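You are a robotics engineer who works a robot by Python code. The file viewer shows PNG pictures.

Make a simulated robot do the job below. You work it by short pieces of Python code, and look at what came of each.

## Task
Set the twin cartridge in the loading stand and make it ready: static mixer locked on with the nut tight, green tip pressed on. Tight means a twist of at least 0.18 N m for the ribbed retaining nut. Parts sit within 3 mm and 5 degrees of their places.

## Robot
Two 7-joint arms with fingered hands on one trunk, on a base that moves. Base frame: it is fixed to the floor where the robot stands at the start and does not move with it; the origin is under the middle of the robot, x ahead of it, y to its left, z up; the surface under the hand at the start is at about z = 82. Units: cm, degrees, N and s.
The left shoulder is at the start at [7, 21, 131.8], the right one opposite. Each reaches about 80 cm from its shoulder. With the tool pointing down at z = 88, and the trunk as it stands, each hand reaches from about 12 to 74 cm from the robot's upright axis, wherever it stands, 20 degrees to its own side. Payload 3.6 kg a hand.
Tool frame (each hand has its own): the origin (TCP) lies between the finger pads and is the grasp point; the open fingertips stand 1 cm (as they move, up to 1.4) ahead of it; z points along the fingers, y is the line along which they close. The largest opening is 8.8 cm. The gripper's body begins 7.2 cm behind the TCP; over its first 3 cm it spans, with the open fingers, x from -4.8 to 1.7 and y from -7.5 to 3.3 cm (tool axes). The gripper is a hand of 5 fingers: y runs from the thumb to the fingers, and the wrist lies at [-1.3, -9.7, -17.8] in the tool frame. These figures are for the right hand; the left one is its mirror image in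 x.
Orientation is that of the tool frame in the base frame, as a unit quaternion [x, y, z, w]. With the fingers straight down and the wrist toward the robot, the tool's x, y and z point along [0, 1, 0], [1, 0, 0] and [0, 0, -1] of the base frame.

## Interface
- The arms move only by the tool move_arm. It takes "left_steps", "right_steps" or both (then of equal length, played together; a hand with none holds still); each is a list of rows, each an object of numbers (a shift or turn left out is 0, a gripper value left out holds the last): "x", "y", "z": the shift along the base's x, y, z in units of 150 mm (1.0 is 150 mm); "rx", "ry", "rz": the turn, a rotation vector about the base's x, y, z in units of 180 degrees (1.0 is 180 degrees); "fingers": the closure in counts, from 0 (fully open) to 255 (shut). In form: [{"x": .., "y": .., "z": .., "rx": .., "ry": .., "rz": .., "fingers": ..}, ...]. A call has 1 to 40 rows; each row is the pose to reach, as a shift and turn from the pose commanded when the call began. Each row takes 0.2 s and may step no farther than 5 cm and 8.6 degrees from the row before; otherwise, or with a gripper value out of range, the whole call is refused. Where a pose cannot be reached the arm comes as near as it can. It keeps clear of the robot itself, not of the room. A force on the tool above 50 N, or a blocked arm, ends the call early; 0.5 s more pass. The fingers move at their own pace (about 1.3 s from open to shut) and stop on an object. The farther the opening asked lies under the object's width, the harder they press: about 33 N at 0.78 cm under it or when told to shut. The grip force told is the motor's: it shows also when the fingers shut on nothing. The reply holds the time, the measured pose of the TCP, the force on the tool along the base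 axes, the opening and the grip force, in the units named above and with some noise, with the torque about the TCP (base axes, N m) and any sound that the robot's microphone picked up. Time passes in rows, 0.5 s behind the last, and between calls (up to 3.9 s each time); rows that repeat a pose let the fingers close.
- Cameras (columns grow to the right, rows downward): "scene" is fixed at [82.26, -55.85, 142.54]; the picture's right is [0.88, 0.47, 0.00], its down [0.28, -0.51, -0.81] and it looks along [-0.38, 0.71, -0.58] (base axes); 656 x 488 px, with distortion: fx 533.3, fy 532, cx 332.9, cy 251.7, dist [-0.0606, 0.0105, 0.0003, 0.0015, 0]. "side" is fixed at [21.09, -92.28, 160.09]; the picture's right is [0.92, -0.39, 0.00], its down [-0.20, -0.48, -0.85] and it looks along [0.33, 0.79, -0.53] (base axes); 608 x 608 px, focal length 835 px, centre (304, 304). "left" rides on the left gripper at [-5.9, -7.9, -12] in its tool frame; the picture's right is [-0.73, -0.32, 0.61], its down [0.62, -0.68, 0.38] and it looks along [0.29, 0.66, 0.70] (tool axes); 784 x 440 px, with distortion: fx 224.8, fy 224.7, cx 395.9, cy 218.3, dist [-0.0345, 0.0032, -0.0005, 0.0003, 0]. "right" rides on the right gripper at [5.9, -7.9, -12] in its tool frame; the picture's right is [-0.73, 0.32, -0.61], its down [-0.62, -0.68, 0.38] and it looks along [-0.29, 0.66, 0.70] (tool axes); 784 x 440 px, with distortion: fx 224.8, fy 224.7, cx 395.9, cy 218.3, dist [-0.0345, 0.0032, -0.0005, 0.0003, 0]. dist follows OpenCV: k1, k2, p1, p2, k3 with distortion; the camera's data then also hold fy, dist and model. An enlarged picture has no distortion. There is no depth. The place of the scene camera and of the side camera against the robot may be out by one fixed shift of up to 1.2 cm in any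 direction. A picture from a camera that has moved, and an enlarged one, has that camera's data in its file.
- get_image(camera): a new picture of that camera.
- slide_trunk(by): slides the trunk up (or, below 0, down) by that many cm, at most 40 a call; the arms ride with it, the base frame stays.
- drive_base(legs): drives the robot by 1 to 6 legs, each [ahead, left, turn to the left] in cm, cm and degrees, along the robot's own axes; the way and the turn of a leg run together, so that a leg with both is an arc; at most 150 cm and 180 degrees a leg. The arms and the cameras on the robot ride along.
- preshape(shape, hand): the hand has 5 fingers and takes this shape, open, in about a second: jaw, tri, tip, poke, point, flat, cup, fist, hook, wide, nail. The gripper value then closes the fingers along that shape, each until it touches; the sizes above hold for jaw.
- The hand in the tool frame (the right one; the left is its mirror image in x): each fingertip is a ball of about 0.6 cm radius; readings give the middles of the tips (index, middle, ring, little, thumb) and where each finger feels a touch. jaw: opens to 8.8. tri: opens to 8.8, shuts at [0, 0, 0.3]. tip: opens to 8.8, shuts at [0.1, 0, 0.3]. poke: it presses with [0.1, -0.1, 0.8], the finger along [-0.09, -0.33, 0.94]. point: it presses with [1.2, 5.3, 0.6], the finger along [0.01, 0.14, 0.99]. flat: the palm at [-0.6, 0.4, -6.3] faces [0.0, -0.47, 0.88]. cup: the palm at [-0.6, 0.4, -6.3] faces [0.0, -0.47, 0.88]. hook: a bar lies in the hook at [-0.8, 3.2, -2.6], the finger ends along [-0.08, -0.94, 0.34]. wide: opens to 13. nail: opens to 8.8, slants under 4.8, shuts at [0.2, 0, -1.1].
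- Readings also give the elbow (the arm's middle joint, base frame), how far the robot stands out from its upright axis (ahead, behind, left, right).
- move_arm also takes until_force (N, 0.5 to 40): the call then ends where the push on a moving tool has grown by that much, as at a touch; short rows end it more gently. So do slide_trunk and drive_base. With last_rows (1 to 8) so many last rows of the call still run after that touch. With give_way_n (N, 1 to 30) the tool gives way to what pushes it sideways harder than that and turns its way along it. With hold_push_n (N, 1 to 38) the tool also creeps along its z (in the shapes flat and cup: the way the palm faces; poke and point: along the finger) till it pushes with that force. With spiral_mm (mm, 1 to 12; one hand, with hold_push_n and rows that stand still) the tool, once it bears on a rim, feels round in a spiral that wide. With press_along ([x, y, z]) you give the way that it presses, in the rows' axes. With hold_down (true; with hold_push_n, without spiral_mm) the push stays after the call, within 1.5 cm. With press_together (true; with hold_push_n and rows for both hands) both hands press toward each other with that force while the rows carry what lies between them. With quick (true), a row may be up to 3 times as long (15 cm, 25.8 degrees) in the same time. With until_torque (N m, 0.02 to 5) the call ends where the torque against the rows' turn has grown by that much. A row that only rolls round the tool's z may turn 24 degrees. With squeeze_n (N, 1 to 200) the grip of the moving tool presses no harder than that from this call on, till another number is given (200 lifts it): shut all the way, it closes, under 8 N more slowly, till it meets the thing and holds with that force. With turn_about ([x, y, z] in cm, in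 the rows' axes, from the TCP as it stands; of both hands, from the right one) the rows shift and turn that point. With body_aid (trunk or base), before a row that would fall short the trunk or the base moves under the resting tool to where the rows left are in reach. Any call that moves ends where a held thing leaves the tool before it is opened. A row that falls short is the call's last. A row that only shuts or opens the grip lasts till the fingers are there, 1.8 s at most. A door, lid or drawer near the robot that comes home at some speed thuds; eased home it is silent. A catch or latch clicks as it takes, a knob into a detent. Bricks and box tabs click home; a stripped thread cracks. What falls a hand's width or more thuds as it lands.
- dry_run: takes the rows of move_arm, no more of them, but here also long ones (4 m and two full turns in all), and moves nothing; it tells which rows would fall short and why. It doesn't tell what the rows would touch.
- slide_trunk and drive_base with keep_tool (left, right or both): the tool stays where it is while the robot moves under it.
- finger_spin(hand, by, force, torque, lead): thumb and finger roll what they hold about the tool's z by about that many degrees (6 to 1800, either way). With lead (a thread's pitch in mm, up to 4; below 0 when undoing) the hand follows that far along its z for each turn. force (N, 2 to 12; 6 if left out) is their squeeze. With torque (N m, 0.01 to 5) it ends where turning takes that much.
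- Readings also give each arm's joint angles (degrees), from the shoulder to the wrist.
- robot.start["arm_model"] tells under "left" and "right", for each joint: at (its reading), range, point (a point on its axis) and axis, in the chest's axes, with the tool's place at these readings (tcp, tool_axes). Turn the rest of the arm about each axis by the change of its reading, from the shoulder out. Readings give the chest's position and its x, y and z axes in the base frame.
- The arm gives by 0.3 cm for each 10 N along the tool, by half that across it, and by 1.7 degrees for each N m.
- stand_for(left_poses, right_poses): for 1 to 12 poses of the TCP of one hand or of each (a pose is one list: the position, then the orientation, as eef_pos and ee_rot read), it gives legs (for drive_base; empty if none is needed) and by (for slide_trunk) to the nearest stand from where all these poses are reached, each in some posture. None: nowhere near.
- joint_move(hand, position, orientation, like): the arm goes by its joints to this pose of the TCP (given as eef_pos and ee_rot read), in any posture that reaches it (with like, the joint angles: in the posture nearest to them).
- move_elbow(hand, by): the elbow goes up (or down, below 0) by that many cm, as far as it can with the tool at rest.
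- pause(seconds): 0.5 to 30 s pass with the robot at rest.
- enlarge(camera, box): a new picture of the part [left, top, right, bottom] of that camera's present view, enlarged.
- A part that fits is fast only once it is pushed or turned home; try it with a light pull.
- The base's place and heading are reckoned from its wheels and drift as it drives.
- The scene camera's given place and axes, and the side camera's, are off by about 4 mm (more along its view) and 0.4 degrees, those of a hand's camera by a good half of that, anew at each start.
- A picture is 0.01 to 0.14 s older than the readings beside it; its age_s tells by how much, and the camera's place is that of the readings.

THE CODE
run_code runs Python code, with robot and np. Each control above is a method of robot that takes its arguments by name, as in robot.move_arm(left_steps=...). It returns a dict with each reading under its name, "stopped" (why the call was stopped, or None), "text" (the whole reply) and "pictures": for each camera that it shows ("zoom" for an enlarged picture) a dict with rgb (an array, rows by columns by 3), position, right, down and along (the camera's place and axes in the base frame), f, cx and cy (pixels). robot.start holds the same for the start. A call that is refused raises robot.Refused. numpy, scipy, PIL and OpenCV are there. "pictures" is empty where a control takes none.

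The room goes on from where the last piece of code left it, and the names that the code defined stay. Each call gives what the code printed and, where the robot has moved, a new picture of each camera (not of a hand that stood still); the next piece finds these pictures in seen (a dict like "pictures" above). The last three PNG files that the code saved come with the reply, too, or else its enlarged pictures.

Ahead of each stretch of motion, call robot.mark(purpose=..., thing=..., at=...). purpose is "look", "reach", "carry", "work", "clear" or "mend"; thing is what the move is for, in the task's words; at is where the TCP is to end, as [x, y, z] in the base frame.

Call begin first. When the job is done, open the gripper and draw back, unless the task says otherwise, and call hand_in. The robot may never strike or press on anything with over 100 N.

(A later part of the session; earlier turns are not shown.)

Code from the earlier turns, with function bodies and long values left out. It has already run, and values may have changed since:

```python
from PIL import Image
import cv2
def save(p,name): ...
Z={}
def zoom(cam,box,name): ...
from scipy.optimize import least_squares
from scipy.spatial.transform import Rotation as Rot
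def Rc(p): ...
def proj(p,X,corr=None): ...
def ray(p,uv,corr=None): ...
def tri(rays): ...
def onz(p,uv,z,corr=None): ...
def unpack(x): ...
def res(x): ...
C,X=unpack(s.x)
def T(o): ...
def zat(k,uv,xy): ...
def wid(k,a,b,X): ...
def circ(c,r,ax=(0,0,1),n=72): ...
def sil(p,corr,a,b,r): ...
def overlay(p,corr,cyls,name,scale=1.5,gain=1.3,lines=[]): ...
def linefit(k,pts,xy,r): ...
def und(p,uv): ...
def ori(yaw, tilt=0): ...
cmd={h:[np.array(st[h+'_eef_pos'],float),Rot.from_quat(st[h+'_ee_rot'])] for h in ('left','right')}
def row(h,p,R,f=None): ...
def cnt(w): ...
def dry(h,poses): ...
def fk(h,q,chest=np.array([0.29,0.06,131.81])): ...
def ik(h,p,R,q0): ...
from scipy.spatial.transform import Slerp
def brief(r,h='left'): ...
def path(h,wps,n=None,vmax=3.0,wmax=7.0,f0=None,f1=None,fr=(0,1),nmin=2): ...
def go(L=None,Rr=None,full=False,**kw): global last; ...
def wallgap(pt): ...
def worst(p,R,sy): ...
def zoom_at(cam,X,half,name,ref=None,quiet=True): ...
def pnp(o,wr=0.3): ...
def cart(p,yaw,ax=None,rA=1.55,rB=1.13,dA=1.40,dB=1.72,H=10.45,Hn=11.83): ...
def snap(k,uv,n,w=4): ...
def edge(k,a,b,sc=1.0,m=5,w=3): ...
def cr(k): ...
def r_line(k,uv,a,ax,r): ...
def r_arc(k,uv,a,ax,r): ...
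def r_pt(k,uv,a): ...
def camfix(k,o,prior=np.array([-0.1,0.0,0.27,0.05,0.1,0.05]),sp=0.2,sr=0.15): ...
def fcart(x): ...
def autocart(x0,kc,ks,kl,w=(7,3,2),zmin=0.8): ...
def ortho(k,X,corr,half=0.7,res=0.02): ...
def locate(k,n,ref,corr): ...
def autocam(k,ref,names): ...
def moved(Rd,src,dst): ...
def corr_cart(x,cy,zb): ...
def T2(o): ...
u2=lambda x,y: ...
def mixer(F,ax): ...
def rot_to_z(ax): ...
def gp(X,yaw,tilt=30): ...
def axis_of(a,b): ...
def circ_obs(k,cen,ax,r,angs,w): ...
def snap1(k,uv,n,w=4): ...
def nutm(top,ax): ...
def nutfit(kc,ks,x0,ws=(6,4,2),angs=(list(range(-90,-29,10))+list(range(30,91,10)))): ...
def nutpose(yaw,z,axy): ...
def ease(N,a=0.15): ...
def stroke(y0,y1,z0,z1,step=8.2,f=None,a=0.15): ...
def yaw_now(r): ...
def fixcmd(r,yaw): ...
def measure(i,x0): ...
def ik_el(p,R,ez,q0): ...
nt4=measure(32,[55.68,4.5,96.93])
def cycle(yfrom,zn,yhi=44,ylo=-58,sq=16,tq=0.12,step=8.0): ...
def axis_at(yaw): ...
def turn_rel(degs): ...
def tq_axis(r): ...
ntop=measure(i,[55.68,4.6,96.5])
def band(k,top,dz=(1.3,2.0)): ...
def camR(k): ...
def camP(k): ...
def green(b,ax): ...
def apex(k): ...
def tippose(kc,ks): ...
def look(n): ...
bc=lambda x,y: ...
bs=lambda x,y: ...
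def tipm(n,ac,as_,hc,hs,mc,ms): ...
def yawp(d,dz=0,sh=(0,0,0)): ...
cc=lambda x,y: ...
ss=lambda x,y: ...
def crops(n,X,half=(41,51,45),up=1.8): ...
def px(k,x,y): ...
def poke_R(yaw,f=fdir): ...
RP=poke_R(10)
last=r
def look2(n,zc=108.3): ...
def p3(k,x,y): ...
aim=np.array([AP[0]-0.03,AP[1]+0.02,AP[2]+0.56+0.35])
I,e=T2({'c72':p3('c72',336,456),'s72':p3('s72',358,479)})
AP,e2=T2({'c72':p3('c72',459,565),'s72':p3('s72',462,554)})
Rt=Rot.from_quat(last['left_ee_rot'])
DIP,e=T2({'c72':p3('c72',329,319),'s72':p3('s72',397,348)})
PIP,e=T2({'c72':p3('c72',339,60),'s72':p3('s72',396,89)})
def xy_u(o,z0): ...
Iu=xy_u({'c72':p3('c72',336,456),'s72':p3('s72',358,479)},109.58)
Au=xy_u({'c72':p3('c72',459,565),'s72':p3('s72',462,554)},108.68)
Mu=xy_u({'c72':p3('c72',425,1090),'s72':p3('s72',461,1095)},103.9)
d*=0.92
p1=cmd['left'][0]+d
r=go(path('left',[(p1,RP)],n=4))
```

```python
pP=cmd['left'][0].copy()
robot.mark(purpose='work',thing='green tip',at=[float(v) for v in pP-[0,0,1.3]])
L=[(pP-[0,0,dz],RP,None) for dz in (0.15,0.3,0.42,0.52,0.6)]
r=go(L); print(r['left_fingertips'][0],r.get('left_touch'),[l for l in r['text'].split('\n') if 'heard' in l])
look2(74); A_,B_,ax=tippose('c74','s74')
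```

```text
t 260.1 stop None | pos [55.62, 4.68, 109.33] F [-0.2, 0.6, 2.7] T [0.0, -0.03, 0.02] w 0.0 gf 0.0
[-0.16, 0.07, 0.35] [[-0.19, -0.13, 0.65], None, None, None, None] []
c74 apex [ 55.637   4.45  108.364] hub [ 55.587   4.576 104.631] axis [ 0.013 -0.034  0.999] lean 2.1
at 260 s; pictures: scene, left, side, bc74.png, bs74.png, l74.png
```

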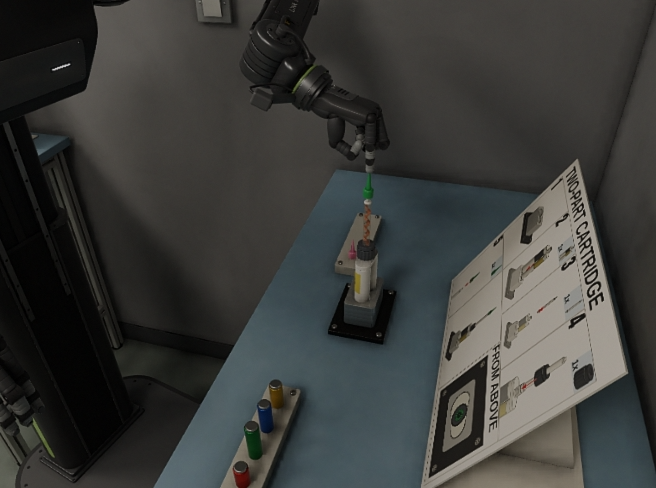

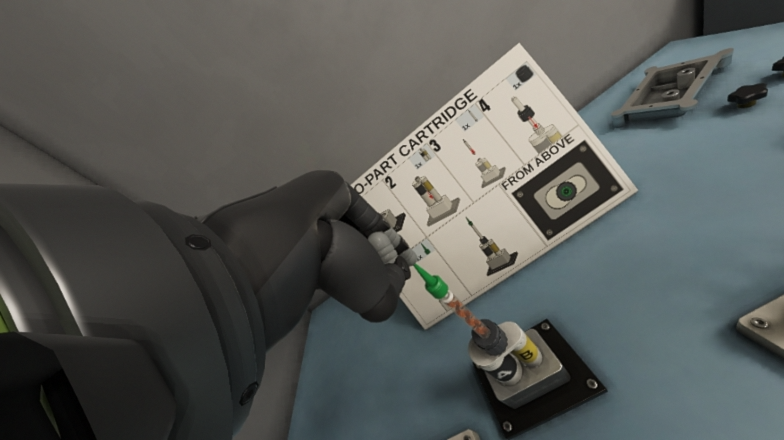

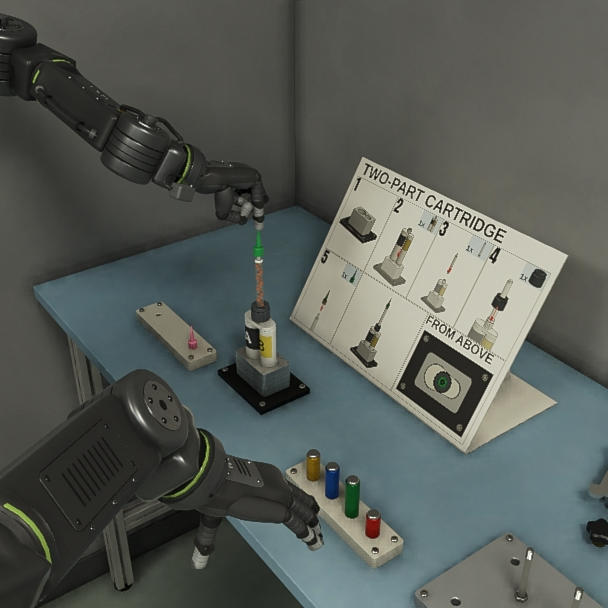

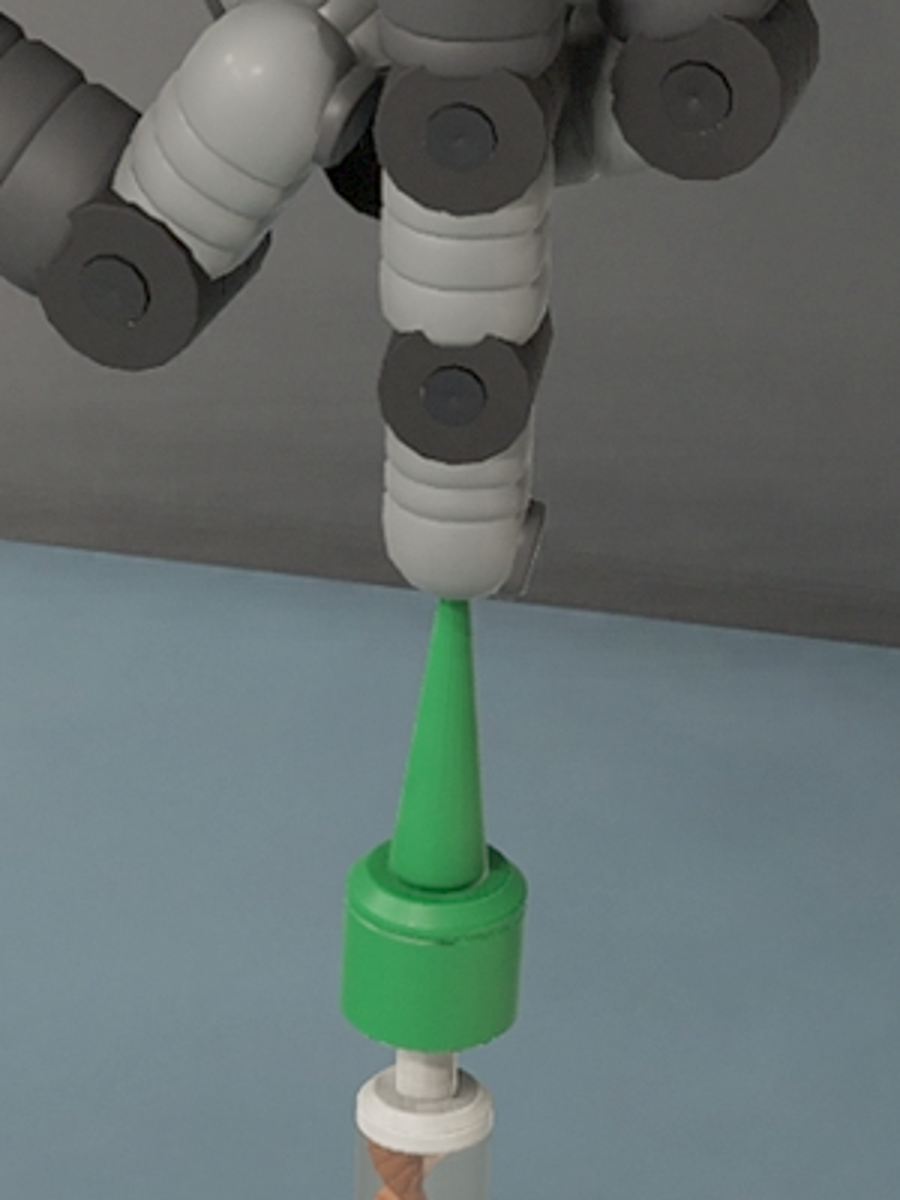

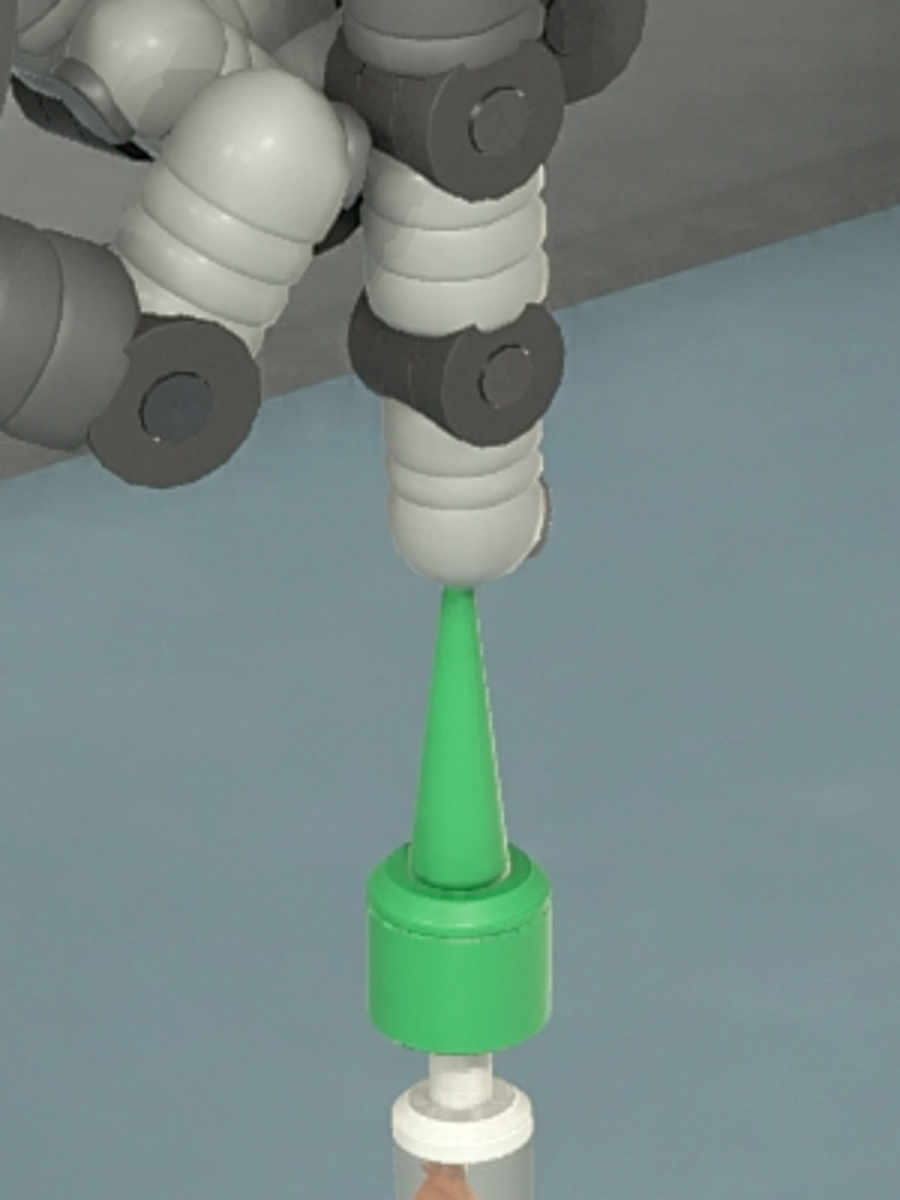

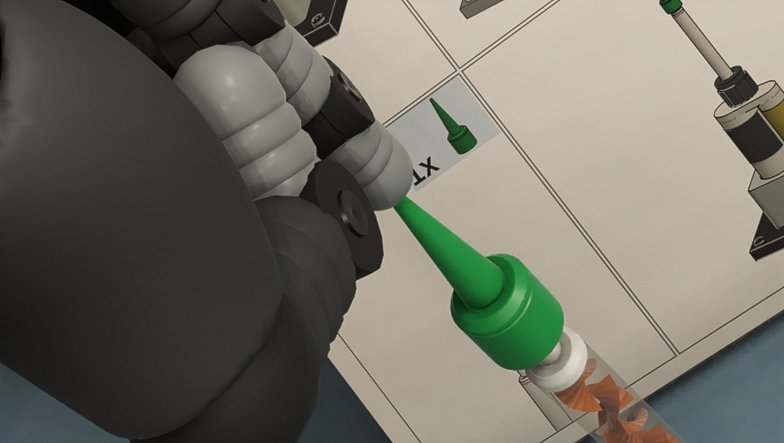

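```python
pQ=cmd['left'][0].copy()
L=[(pQ+np.array([0.05,0.06,-0.36])*s,RP,None) for s in (0.3,0.55,0.8,1.0,1.0)]
r=go(L); print(r['left_fingertips'][0],r.get('left_touch'),r.get('left_mean force'),[l for l in r['text'].split('\n') if 'heard' in l])
look2(75); A_,B_,ax=tippose('c75','s75')
```

```text
t 261.4 stop None | pos [55.75, 4.64, 109.16] F [0.4, -0.1, 7.9] T [-0.07, -0.01, 0.01] w 0.0 gf 0.2
[-0.19, -0.06, 0.31] [[-0.19, -0.06, 0.56], None, None, None, None] None []
c75 apex [ 55.627   4.427 108.271] hub [ 55.558   4.562 104.583] axis [ 0.019 -0.037  0.999] lean 2.4
at 261 s; pictures: scene, side, bc75.png, bs75.png, l75.png
```

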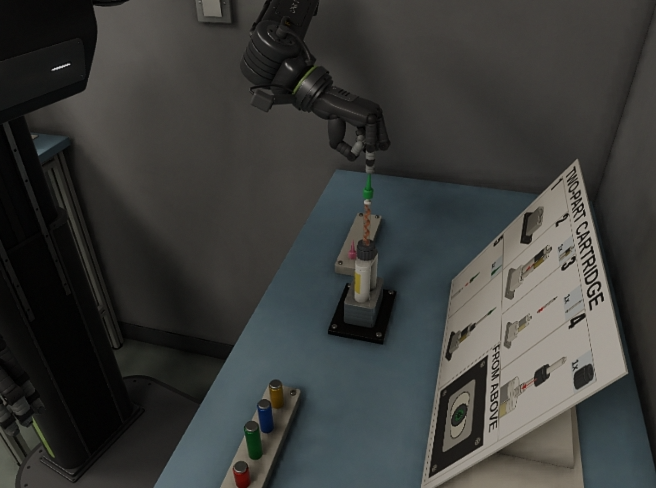

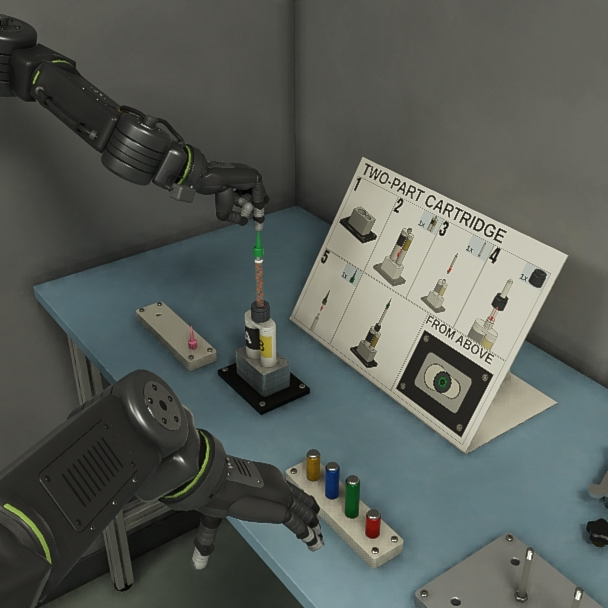

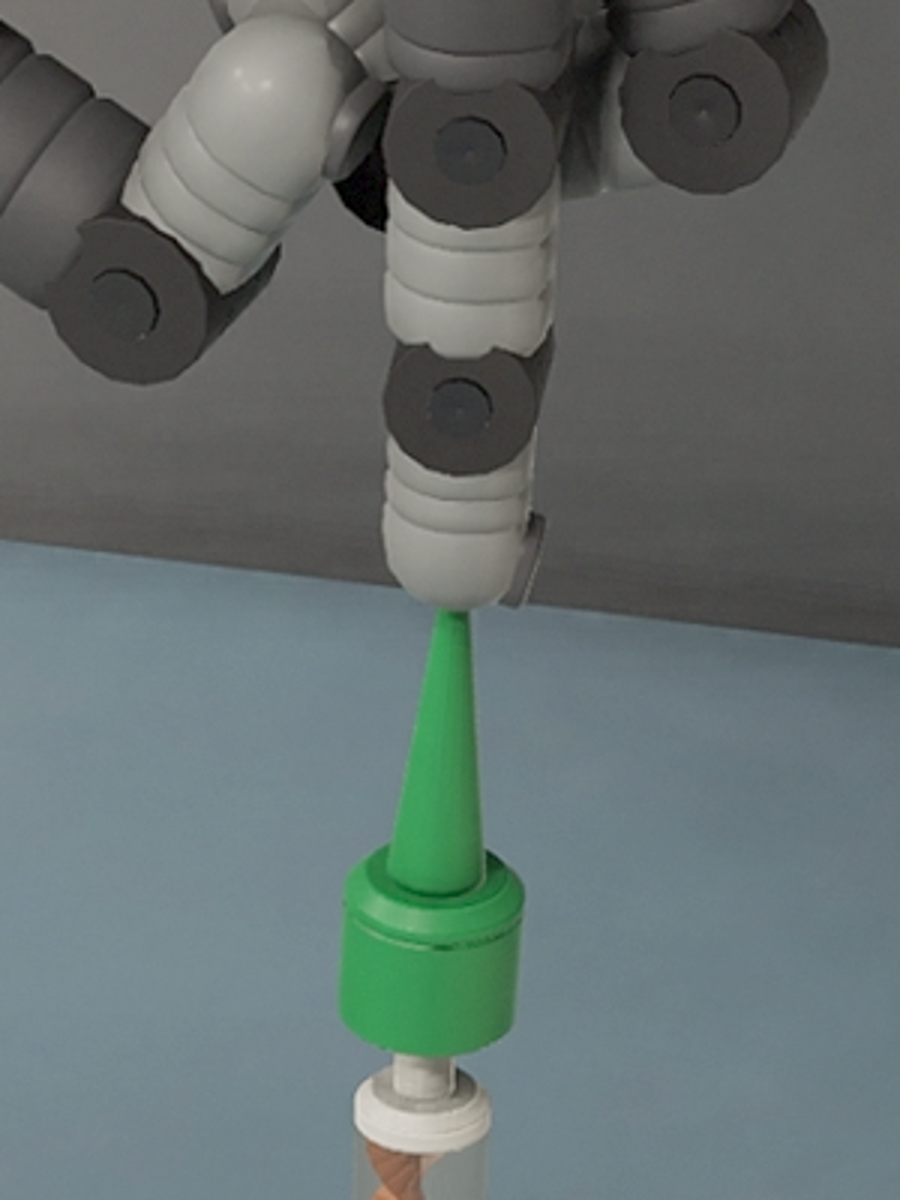

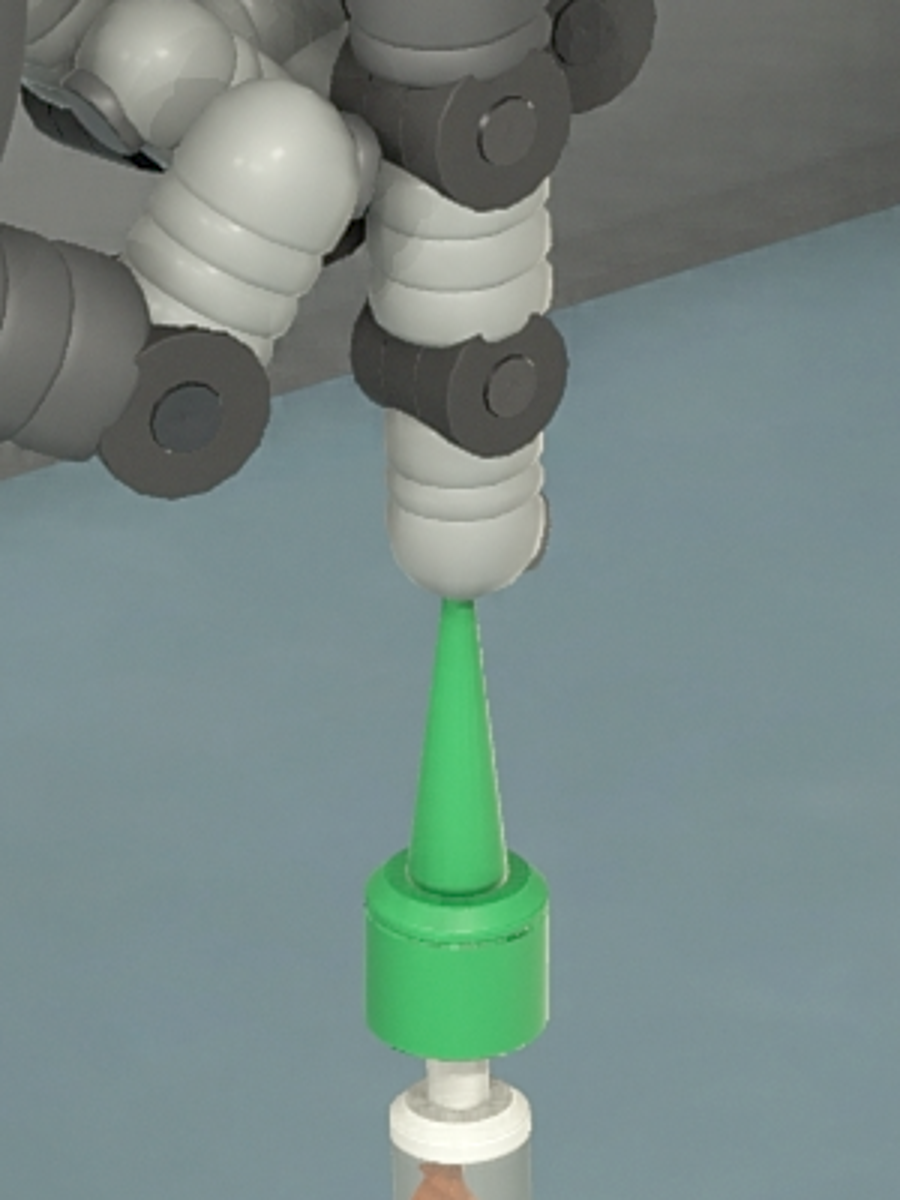

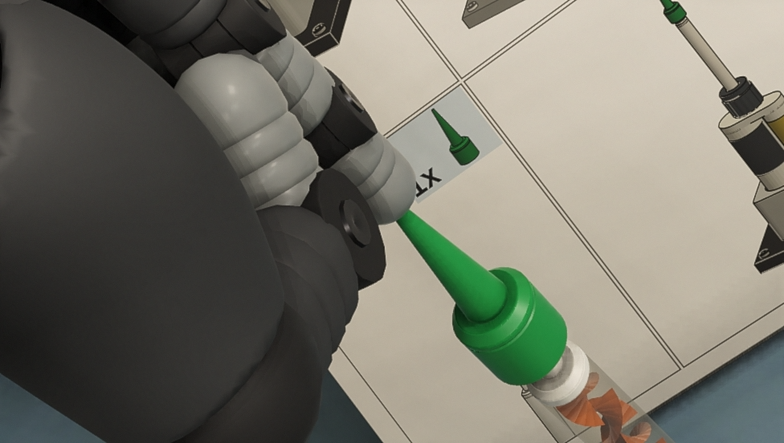

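```python
pQ=cmd['left'][0].copy()
L=[(pQ+np.array([-0.02,0.07,-0.55])*s,RP,None) for s in (0.22,0.44,0.64,0.83,1.0,1.0)]
r=go(L); print(r['left_fingertips'][0],r.get('left_touch'),[l for l in r['text'].split('\n') if 'heard' in l or 'left_mean' in l])
look2(76); A_,B_,ax=tippose('c76','s76')
```

```text
t 262.8 stop None | pos [55.77, 4.79, 108.61] F [-1.0, -0.3, 8.9] T [0.0, -0.02, -0.03] w 0.0 gf 0.1
[-0.19, -0.06, 0.31] [[-0.2, -0.1, 0.65], None, None, None, None] ['heard: snap']
c76 apex [ 55.64    4.504 107.717] hub [ 55.571   4.58  104.018] axis [ 0.019 -0.02   1.   ] lean 1.6
at 263 s; pictures: scene, left, side, bc76.png, bs76.png, l76.png
```

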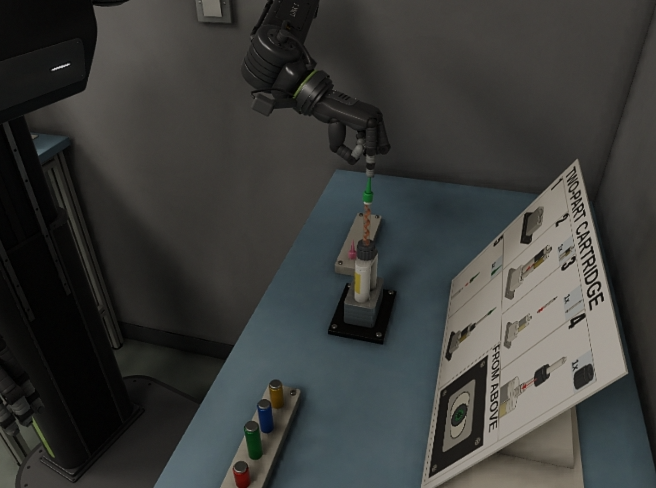

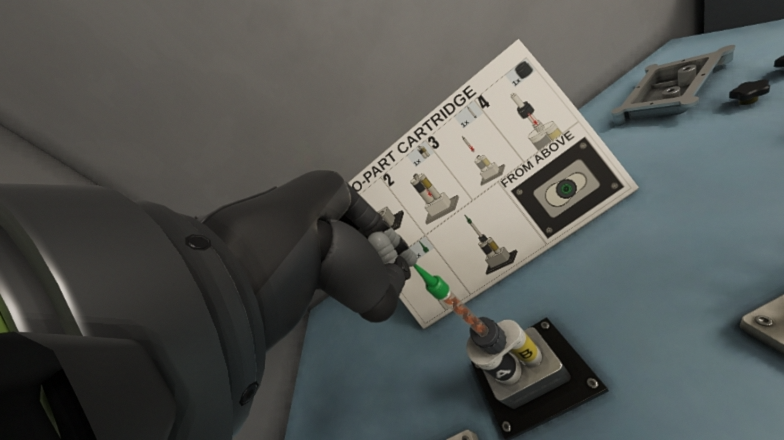

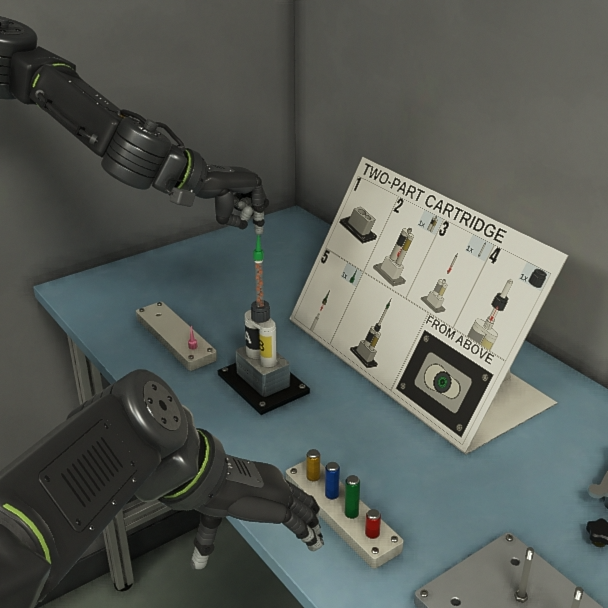

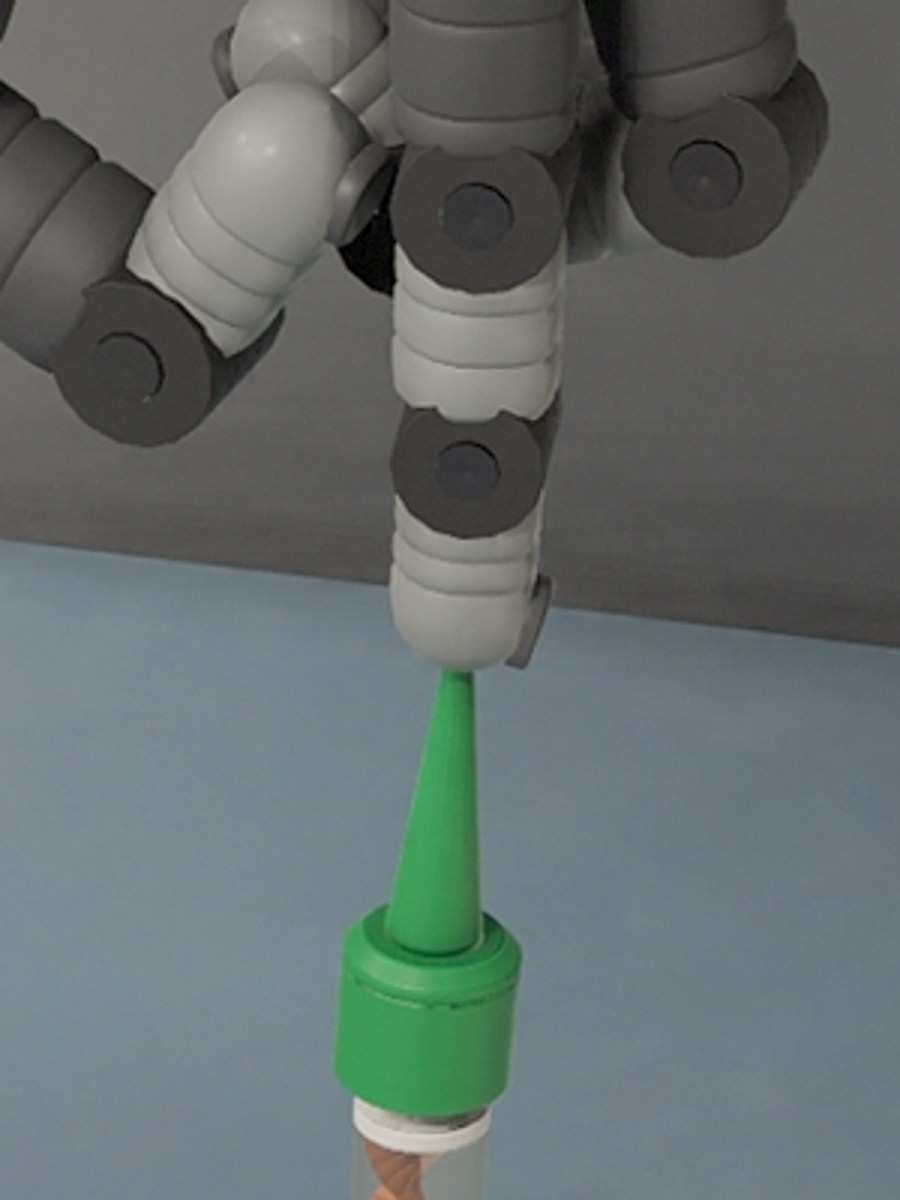

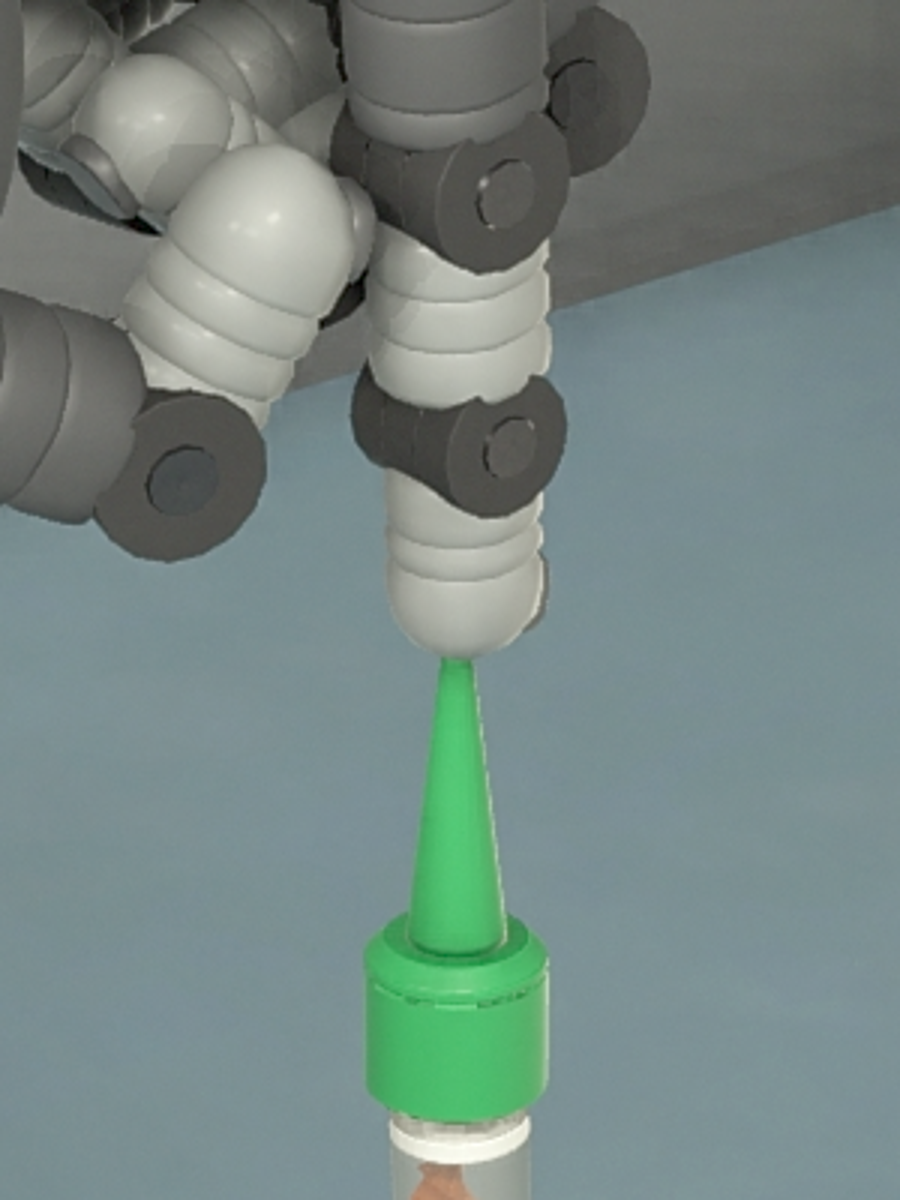

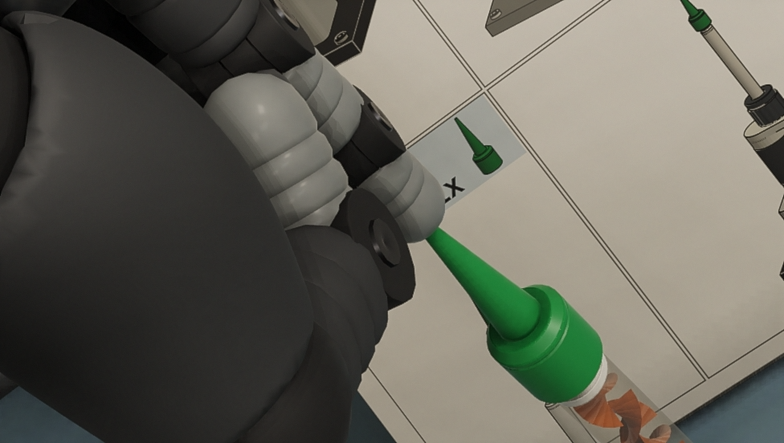

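```python
p0=cmd['left'][0].copy(); pE=np.array([46.,15.,111.]); RE=ori(10,0)
print(worst(pE,RE,8.2),worst((p0+pE)/2+[0,0,3],RP,8.2))
Rm_=Slerp([0,1],Rot.concatenate([RP,RE]))
L=[(p0+[0,0,0.35],RP,None),(p0+[0,0,0.9],RP,None)]
sv=list(cmd['left']); cmd['left']=[L[-1][0],RP]
L+=path('left',[(p0+[0,0,3.5],RP),(np.array([52.5,8.5,113.]),Rm_(0.4)),(pE,RE)],vmax=2.2); cmd['left']=sv
for p,R,f in L: print(np.round(p,2))
t_=dry('left',L); print(t_)
if t_.startswith('every row is in reach') and worst(pE,RE,8.2)[0]>3:
    robot.mark(purpose='clear',thing='green tip',at=[float(v) for v in pE])
    r=go(L); print([l for l in r['text'].split('\n') if 'heard' in l or 'left_elbow' in l])
    r=robot.preshape(shape='jaw',hand='left'); last=r; print(r['text'][:420])
    look(77); A_,B_,ax=tippose('c77','s77')
```

```text
(np.float64(5.5), np.float64(30.1)) (np.float64(8.0), np.float64(29.3))
[ 55.87   4.89 108.49]
[ 55.87   4.89 109.04]
[ 55.87   4.89 109.7 ]
[ 55.87   4.89 111.37]
[ 55.26   5.54 112.32]
[ 53.52   7.42 112.89]
[ 51.93   9.09 112.99]
[ 50.48  10.58 112.86]
[ 49.01  12.06 112.53]
[ 47.51  13.54 111.93]
[ 46.38  14.63 111.27]
[ 46.  15. 111.]
every row is in reach
left fingertips at the last pose, as now bent (base frame): [[46.0, 14.9, 110.7], [45.5, 15.8, 115.0], [45.0, 17.0, 115.6], [44.7, 18.0, 116.2], [45.7, 14.5, 114.4]]
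t 265.6 stop None | pos [45.98, 14.83, 110.79] F [-0.6, -0.3, -0.2] T [0.0, -0.02, 0.01] w 0.0 gf 0.1
['left_elbow: [17.34, 37.22, 131.7]']
time_s: 266.5
left_eef_pos: [45.97, 14.84, 110.8]
left_ee_rot: [0.645, 0.764, 0.001, 0.001]
left_wrist_force: [0.3, 0.0, 0.9]
left_torque: [-0.02, 0.0, -0.03]
left_gripper_width: 8.14
left_finger_force: 0.0
left_shape: jaw
left_fingertips: [[-0.52, 4.82, 0.37], [0.86, 4.5, 0.36], [2.34, 4.18, 0.17], [3.71, 3.97, -1.16], [0.01, -4.79, 0.19]]
left_joint angles: [91.5, 74.8, -98.4, 131.6, 49.9, -71.5, 74.1]
left_elbow: 
c77 apex [ 55.673   4.587 108.027] hub [ 55.578   4.627 104.003] axis [ 0.024 -0.01   1.   ] lean 1.5
at 267 s; pictures: scene, left, side, bc77.png, bs77.png, l77.png
```

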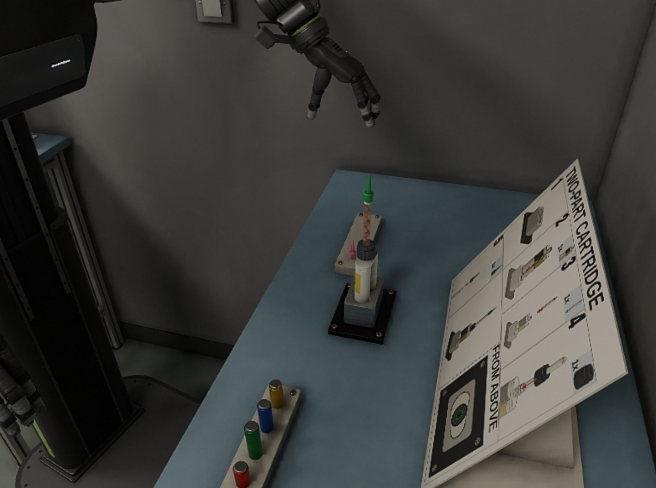

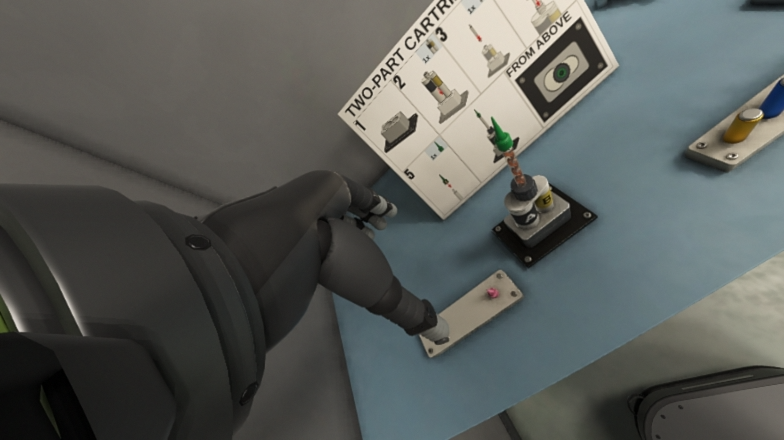

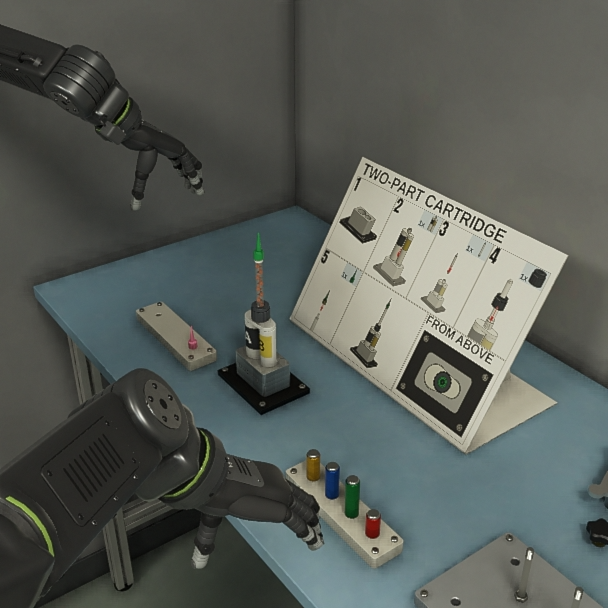

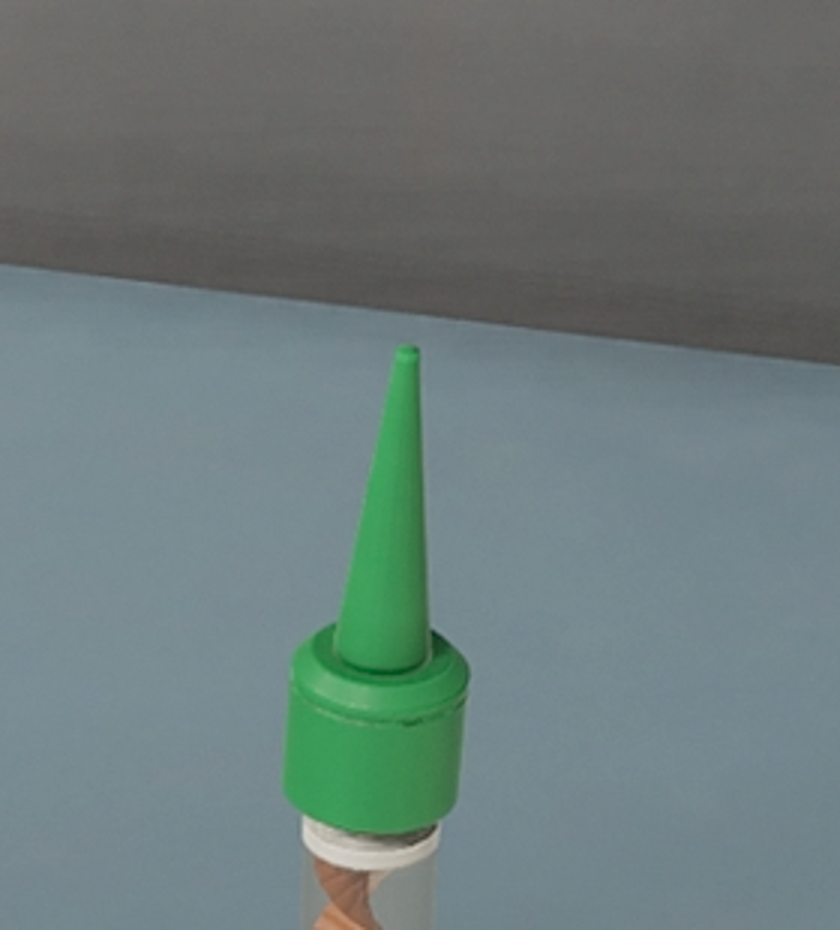

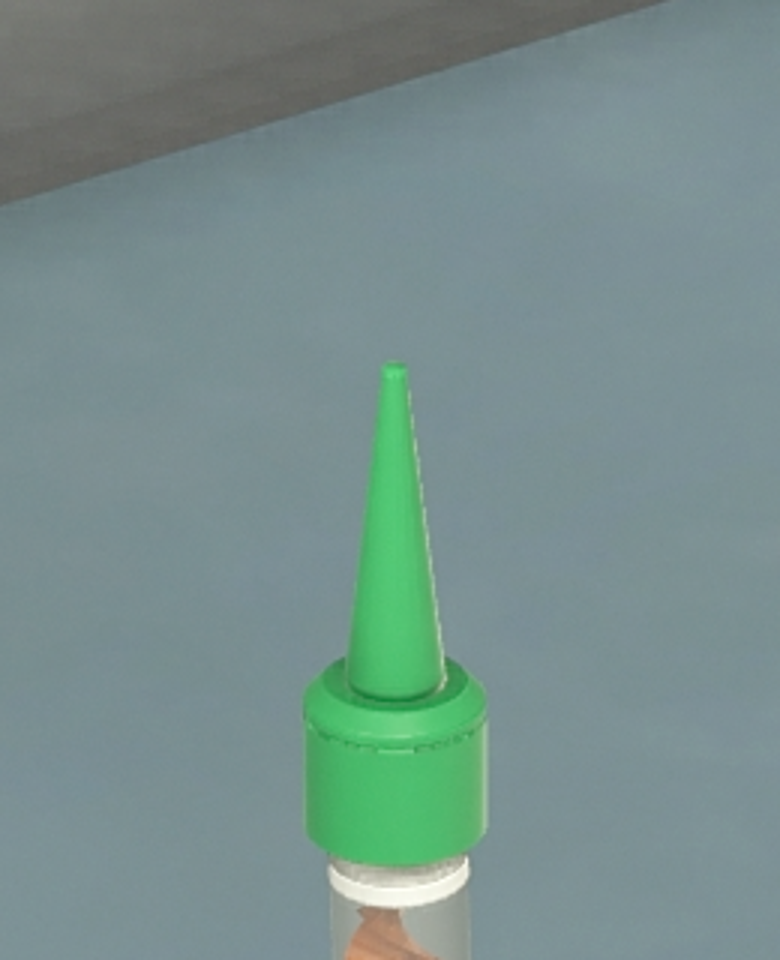

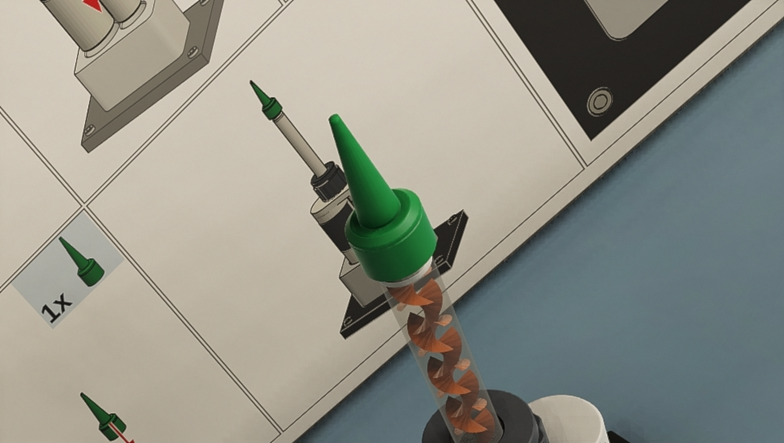

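```python
zoom_at('scene',[55.6,4.4,95.5],41,'c78'); zoom_at('side',[55.6,4.4,95.5],51,'s78')
try:
    print('before',nt4); print('now',nutfit('c78','s78',nt4))
except Exception as e: print('nutfit',e)
a=zoom_at('side',[55.6,4.4,95],115,'s79'); b=zoom_at('scene',[55.6,4.4,95],92,'c79')
A=np.asarray(a['rgb']); Bm=np.asarray(b['rgb']); Bm=cv2.resize(Bm,(int(Bm.shape[1]*A.shape[0]/Bm.shape[0]),A.shape[0]))
Image.fromarray(np.clip(np.hstack([A,Bm])*1.3,0,255).astype(np.uint8)).save('whole.png')
for cam in ('scene','side'):
    s0=np.asarray(robot.start['pictures'][cam]['rgb']); s1=np.asarray(robot.get_image(camera=cam)['pictures'][cam]['rgb'])
    Image.fromarray(np.clip(np.hstack([s0,s1])*1.25,0,255).astype(np.uint8)).save('cmp_'+cam+'.png')
```

```text
before [55.769  4.702 96.91 ]
now (array([55.811,  5.039, 96.737]), np.float64(0.012146720099531421))
at 267 s; pictures: whole.png, cmp_scene.png, cmp_side.png
```

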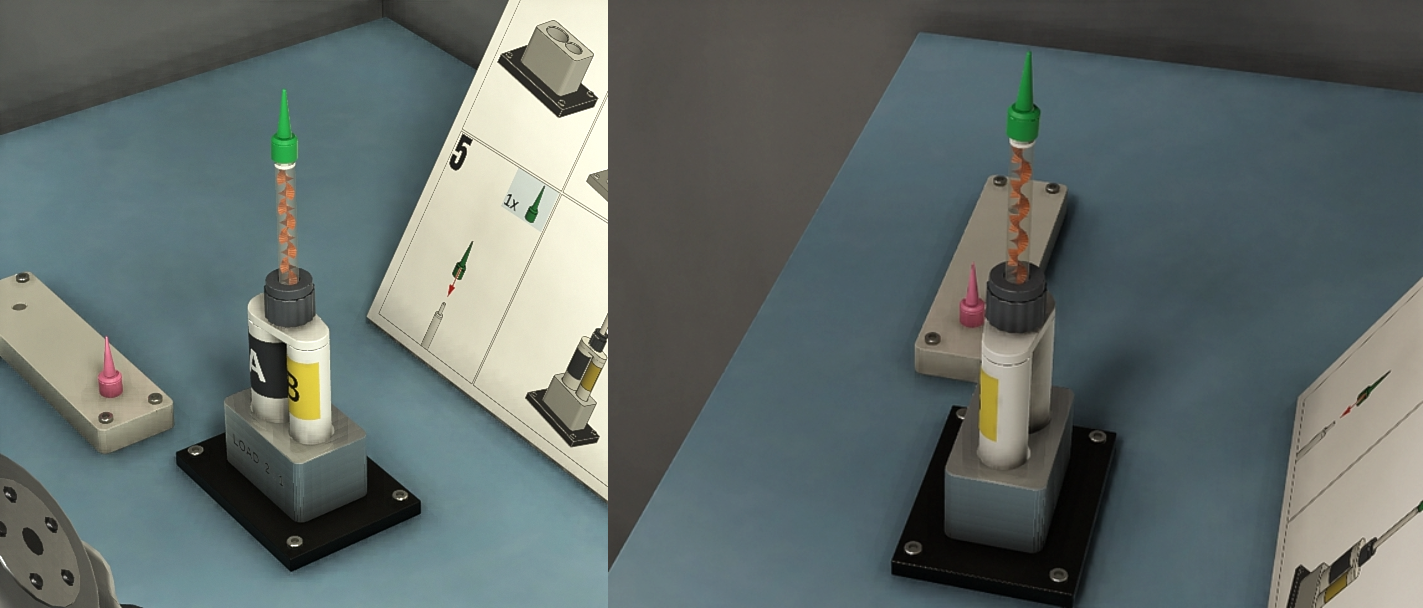

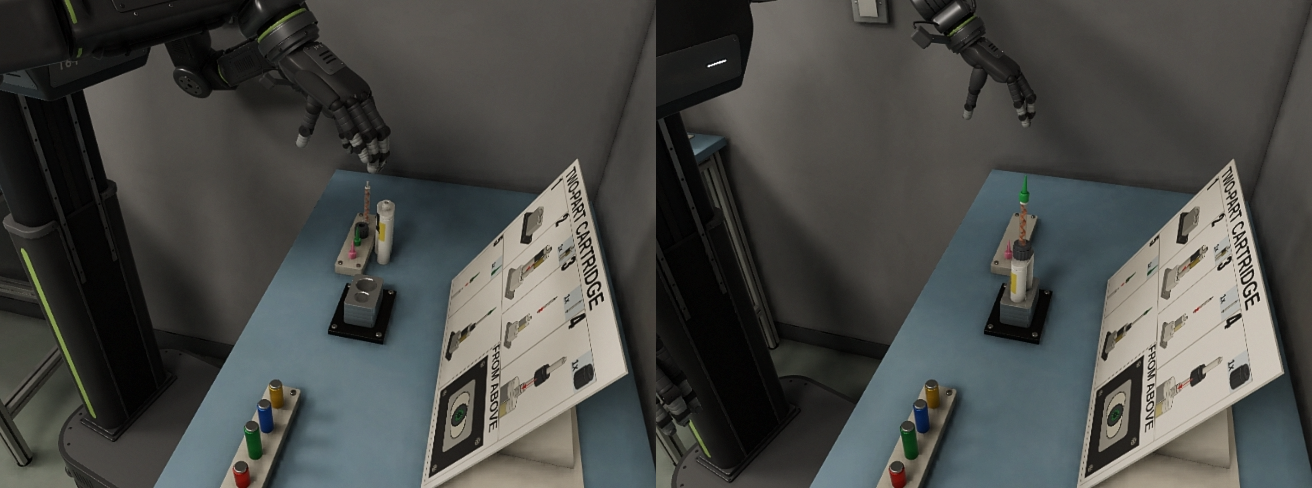

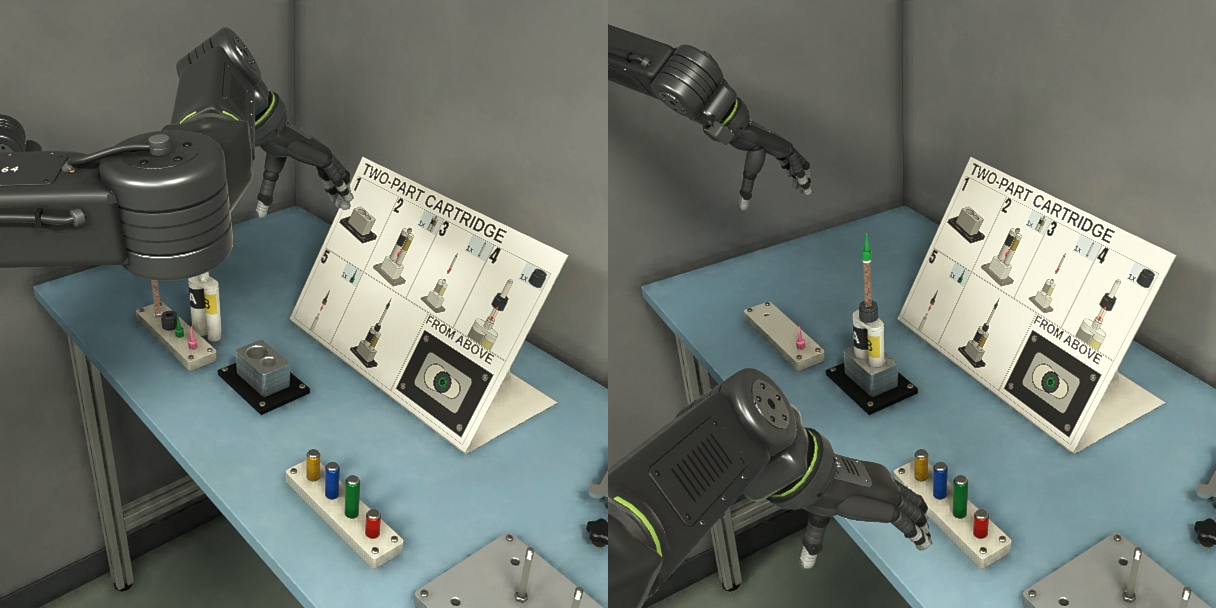

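```python
print('ntop',ntop)
x=np.array([55.62,4.45,96.52])
for i in range(2):
    x,e=nutfit('c78','s78',x); print(x,e)
# earlier zooms of the same view
same=[k for k in Z if k[0]=='s' and k!='s78' and 'cx' in Z[k] and abs(Z[k]['f']-Z['s78']['f'])<60 and 60<proj(Z[k],x,C['s'])[0]<540 and 80<proj(Z[k],x,C['s'])[1]<500]
print(same)
tiles=[]
for k in same[-5:]+['s78']:
    z=Z[k]; u,v=np.round(proj(z,x-[0,0,1],C['s'])).astype(int)
    im=np.asarray(z['rgb']).astype(float); im=np.clip(255*(im/255)**0.55*1.2,0,255).astype(np.uint8)
    t=np.asarray(Image.fromarray(im).crop((u-80,v-90,u+80,v+90)).resize((480,540),Image.BICUBIC)).copy()
    cv2.putText(t,k,(5,25),0,0.9,(255,0,0),2); tiles.append(t)
while len(tiles)<6: tiles.insert(0,np.zeros_like(tiles[0]))
Image.fromarray(np.vstack([np.hstack(tiles[:3]),np.hstack(tiles[3:])])).save('nutcmp.png')
```

```text
ntop [55.7    4.731 96.564]
[55.587  4.517 96.5  ] 0.01012031605614205
[55.589  4.514 96.506] 0.011224356378004889
['s30', 's31', 's32', 's33', 's34', 's35', 's36', 's37', 's38', 's39', 's40', 's41', 's42', 's43', 's62', 's63', 's64', 's65', 's66']
at 267 s; pictures: nutcmp.png
```

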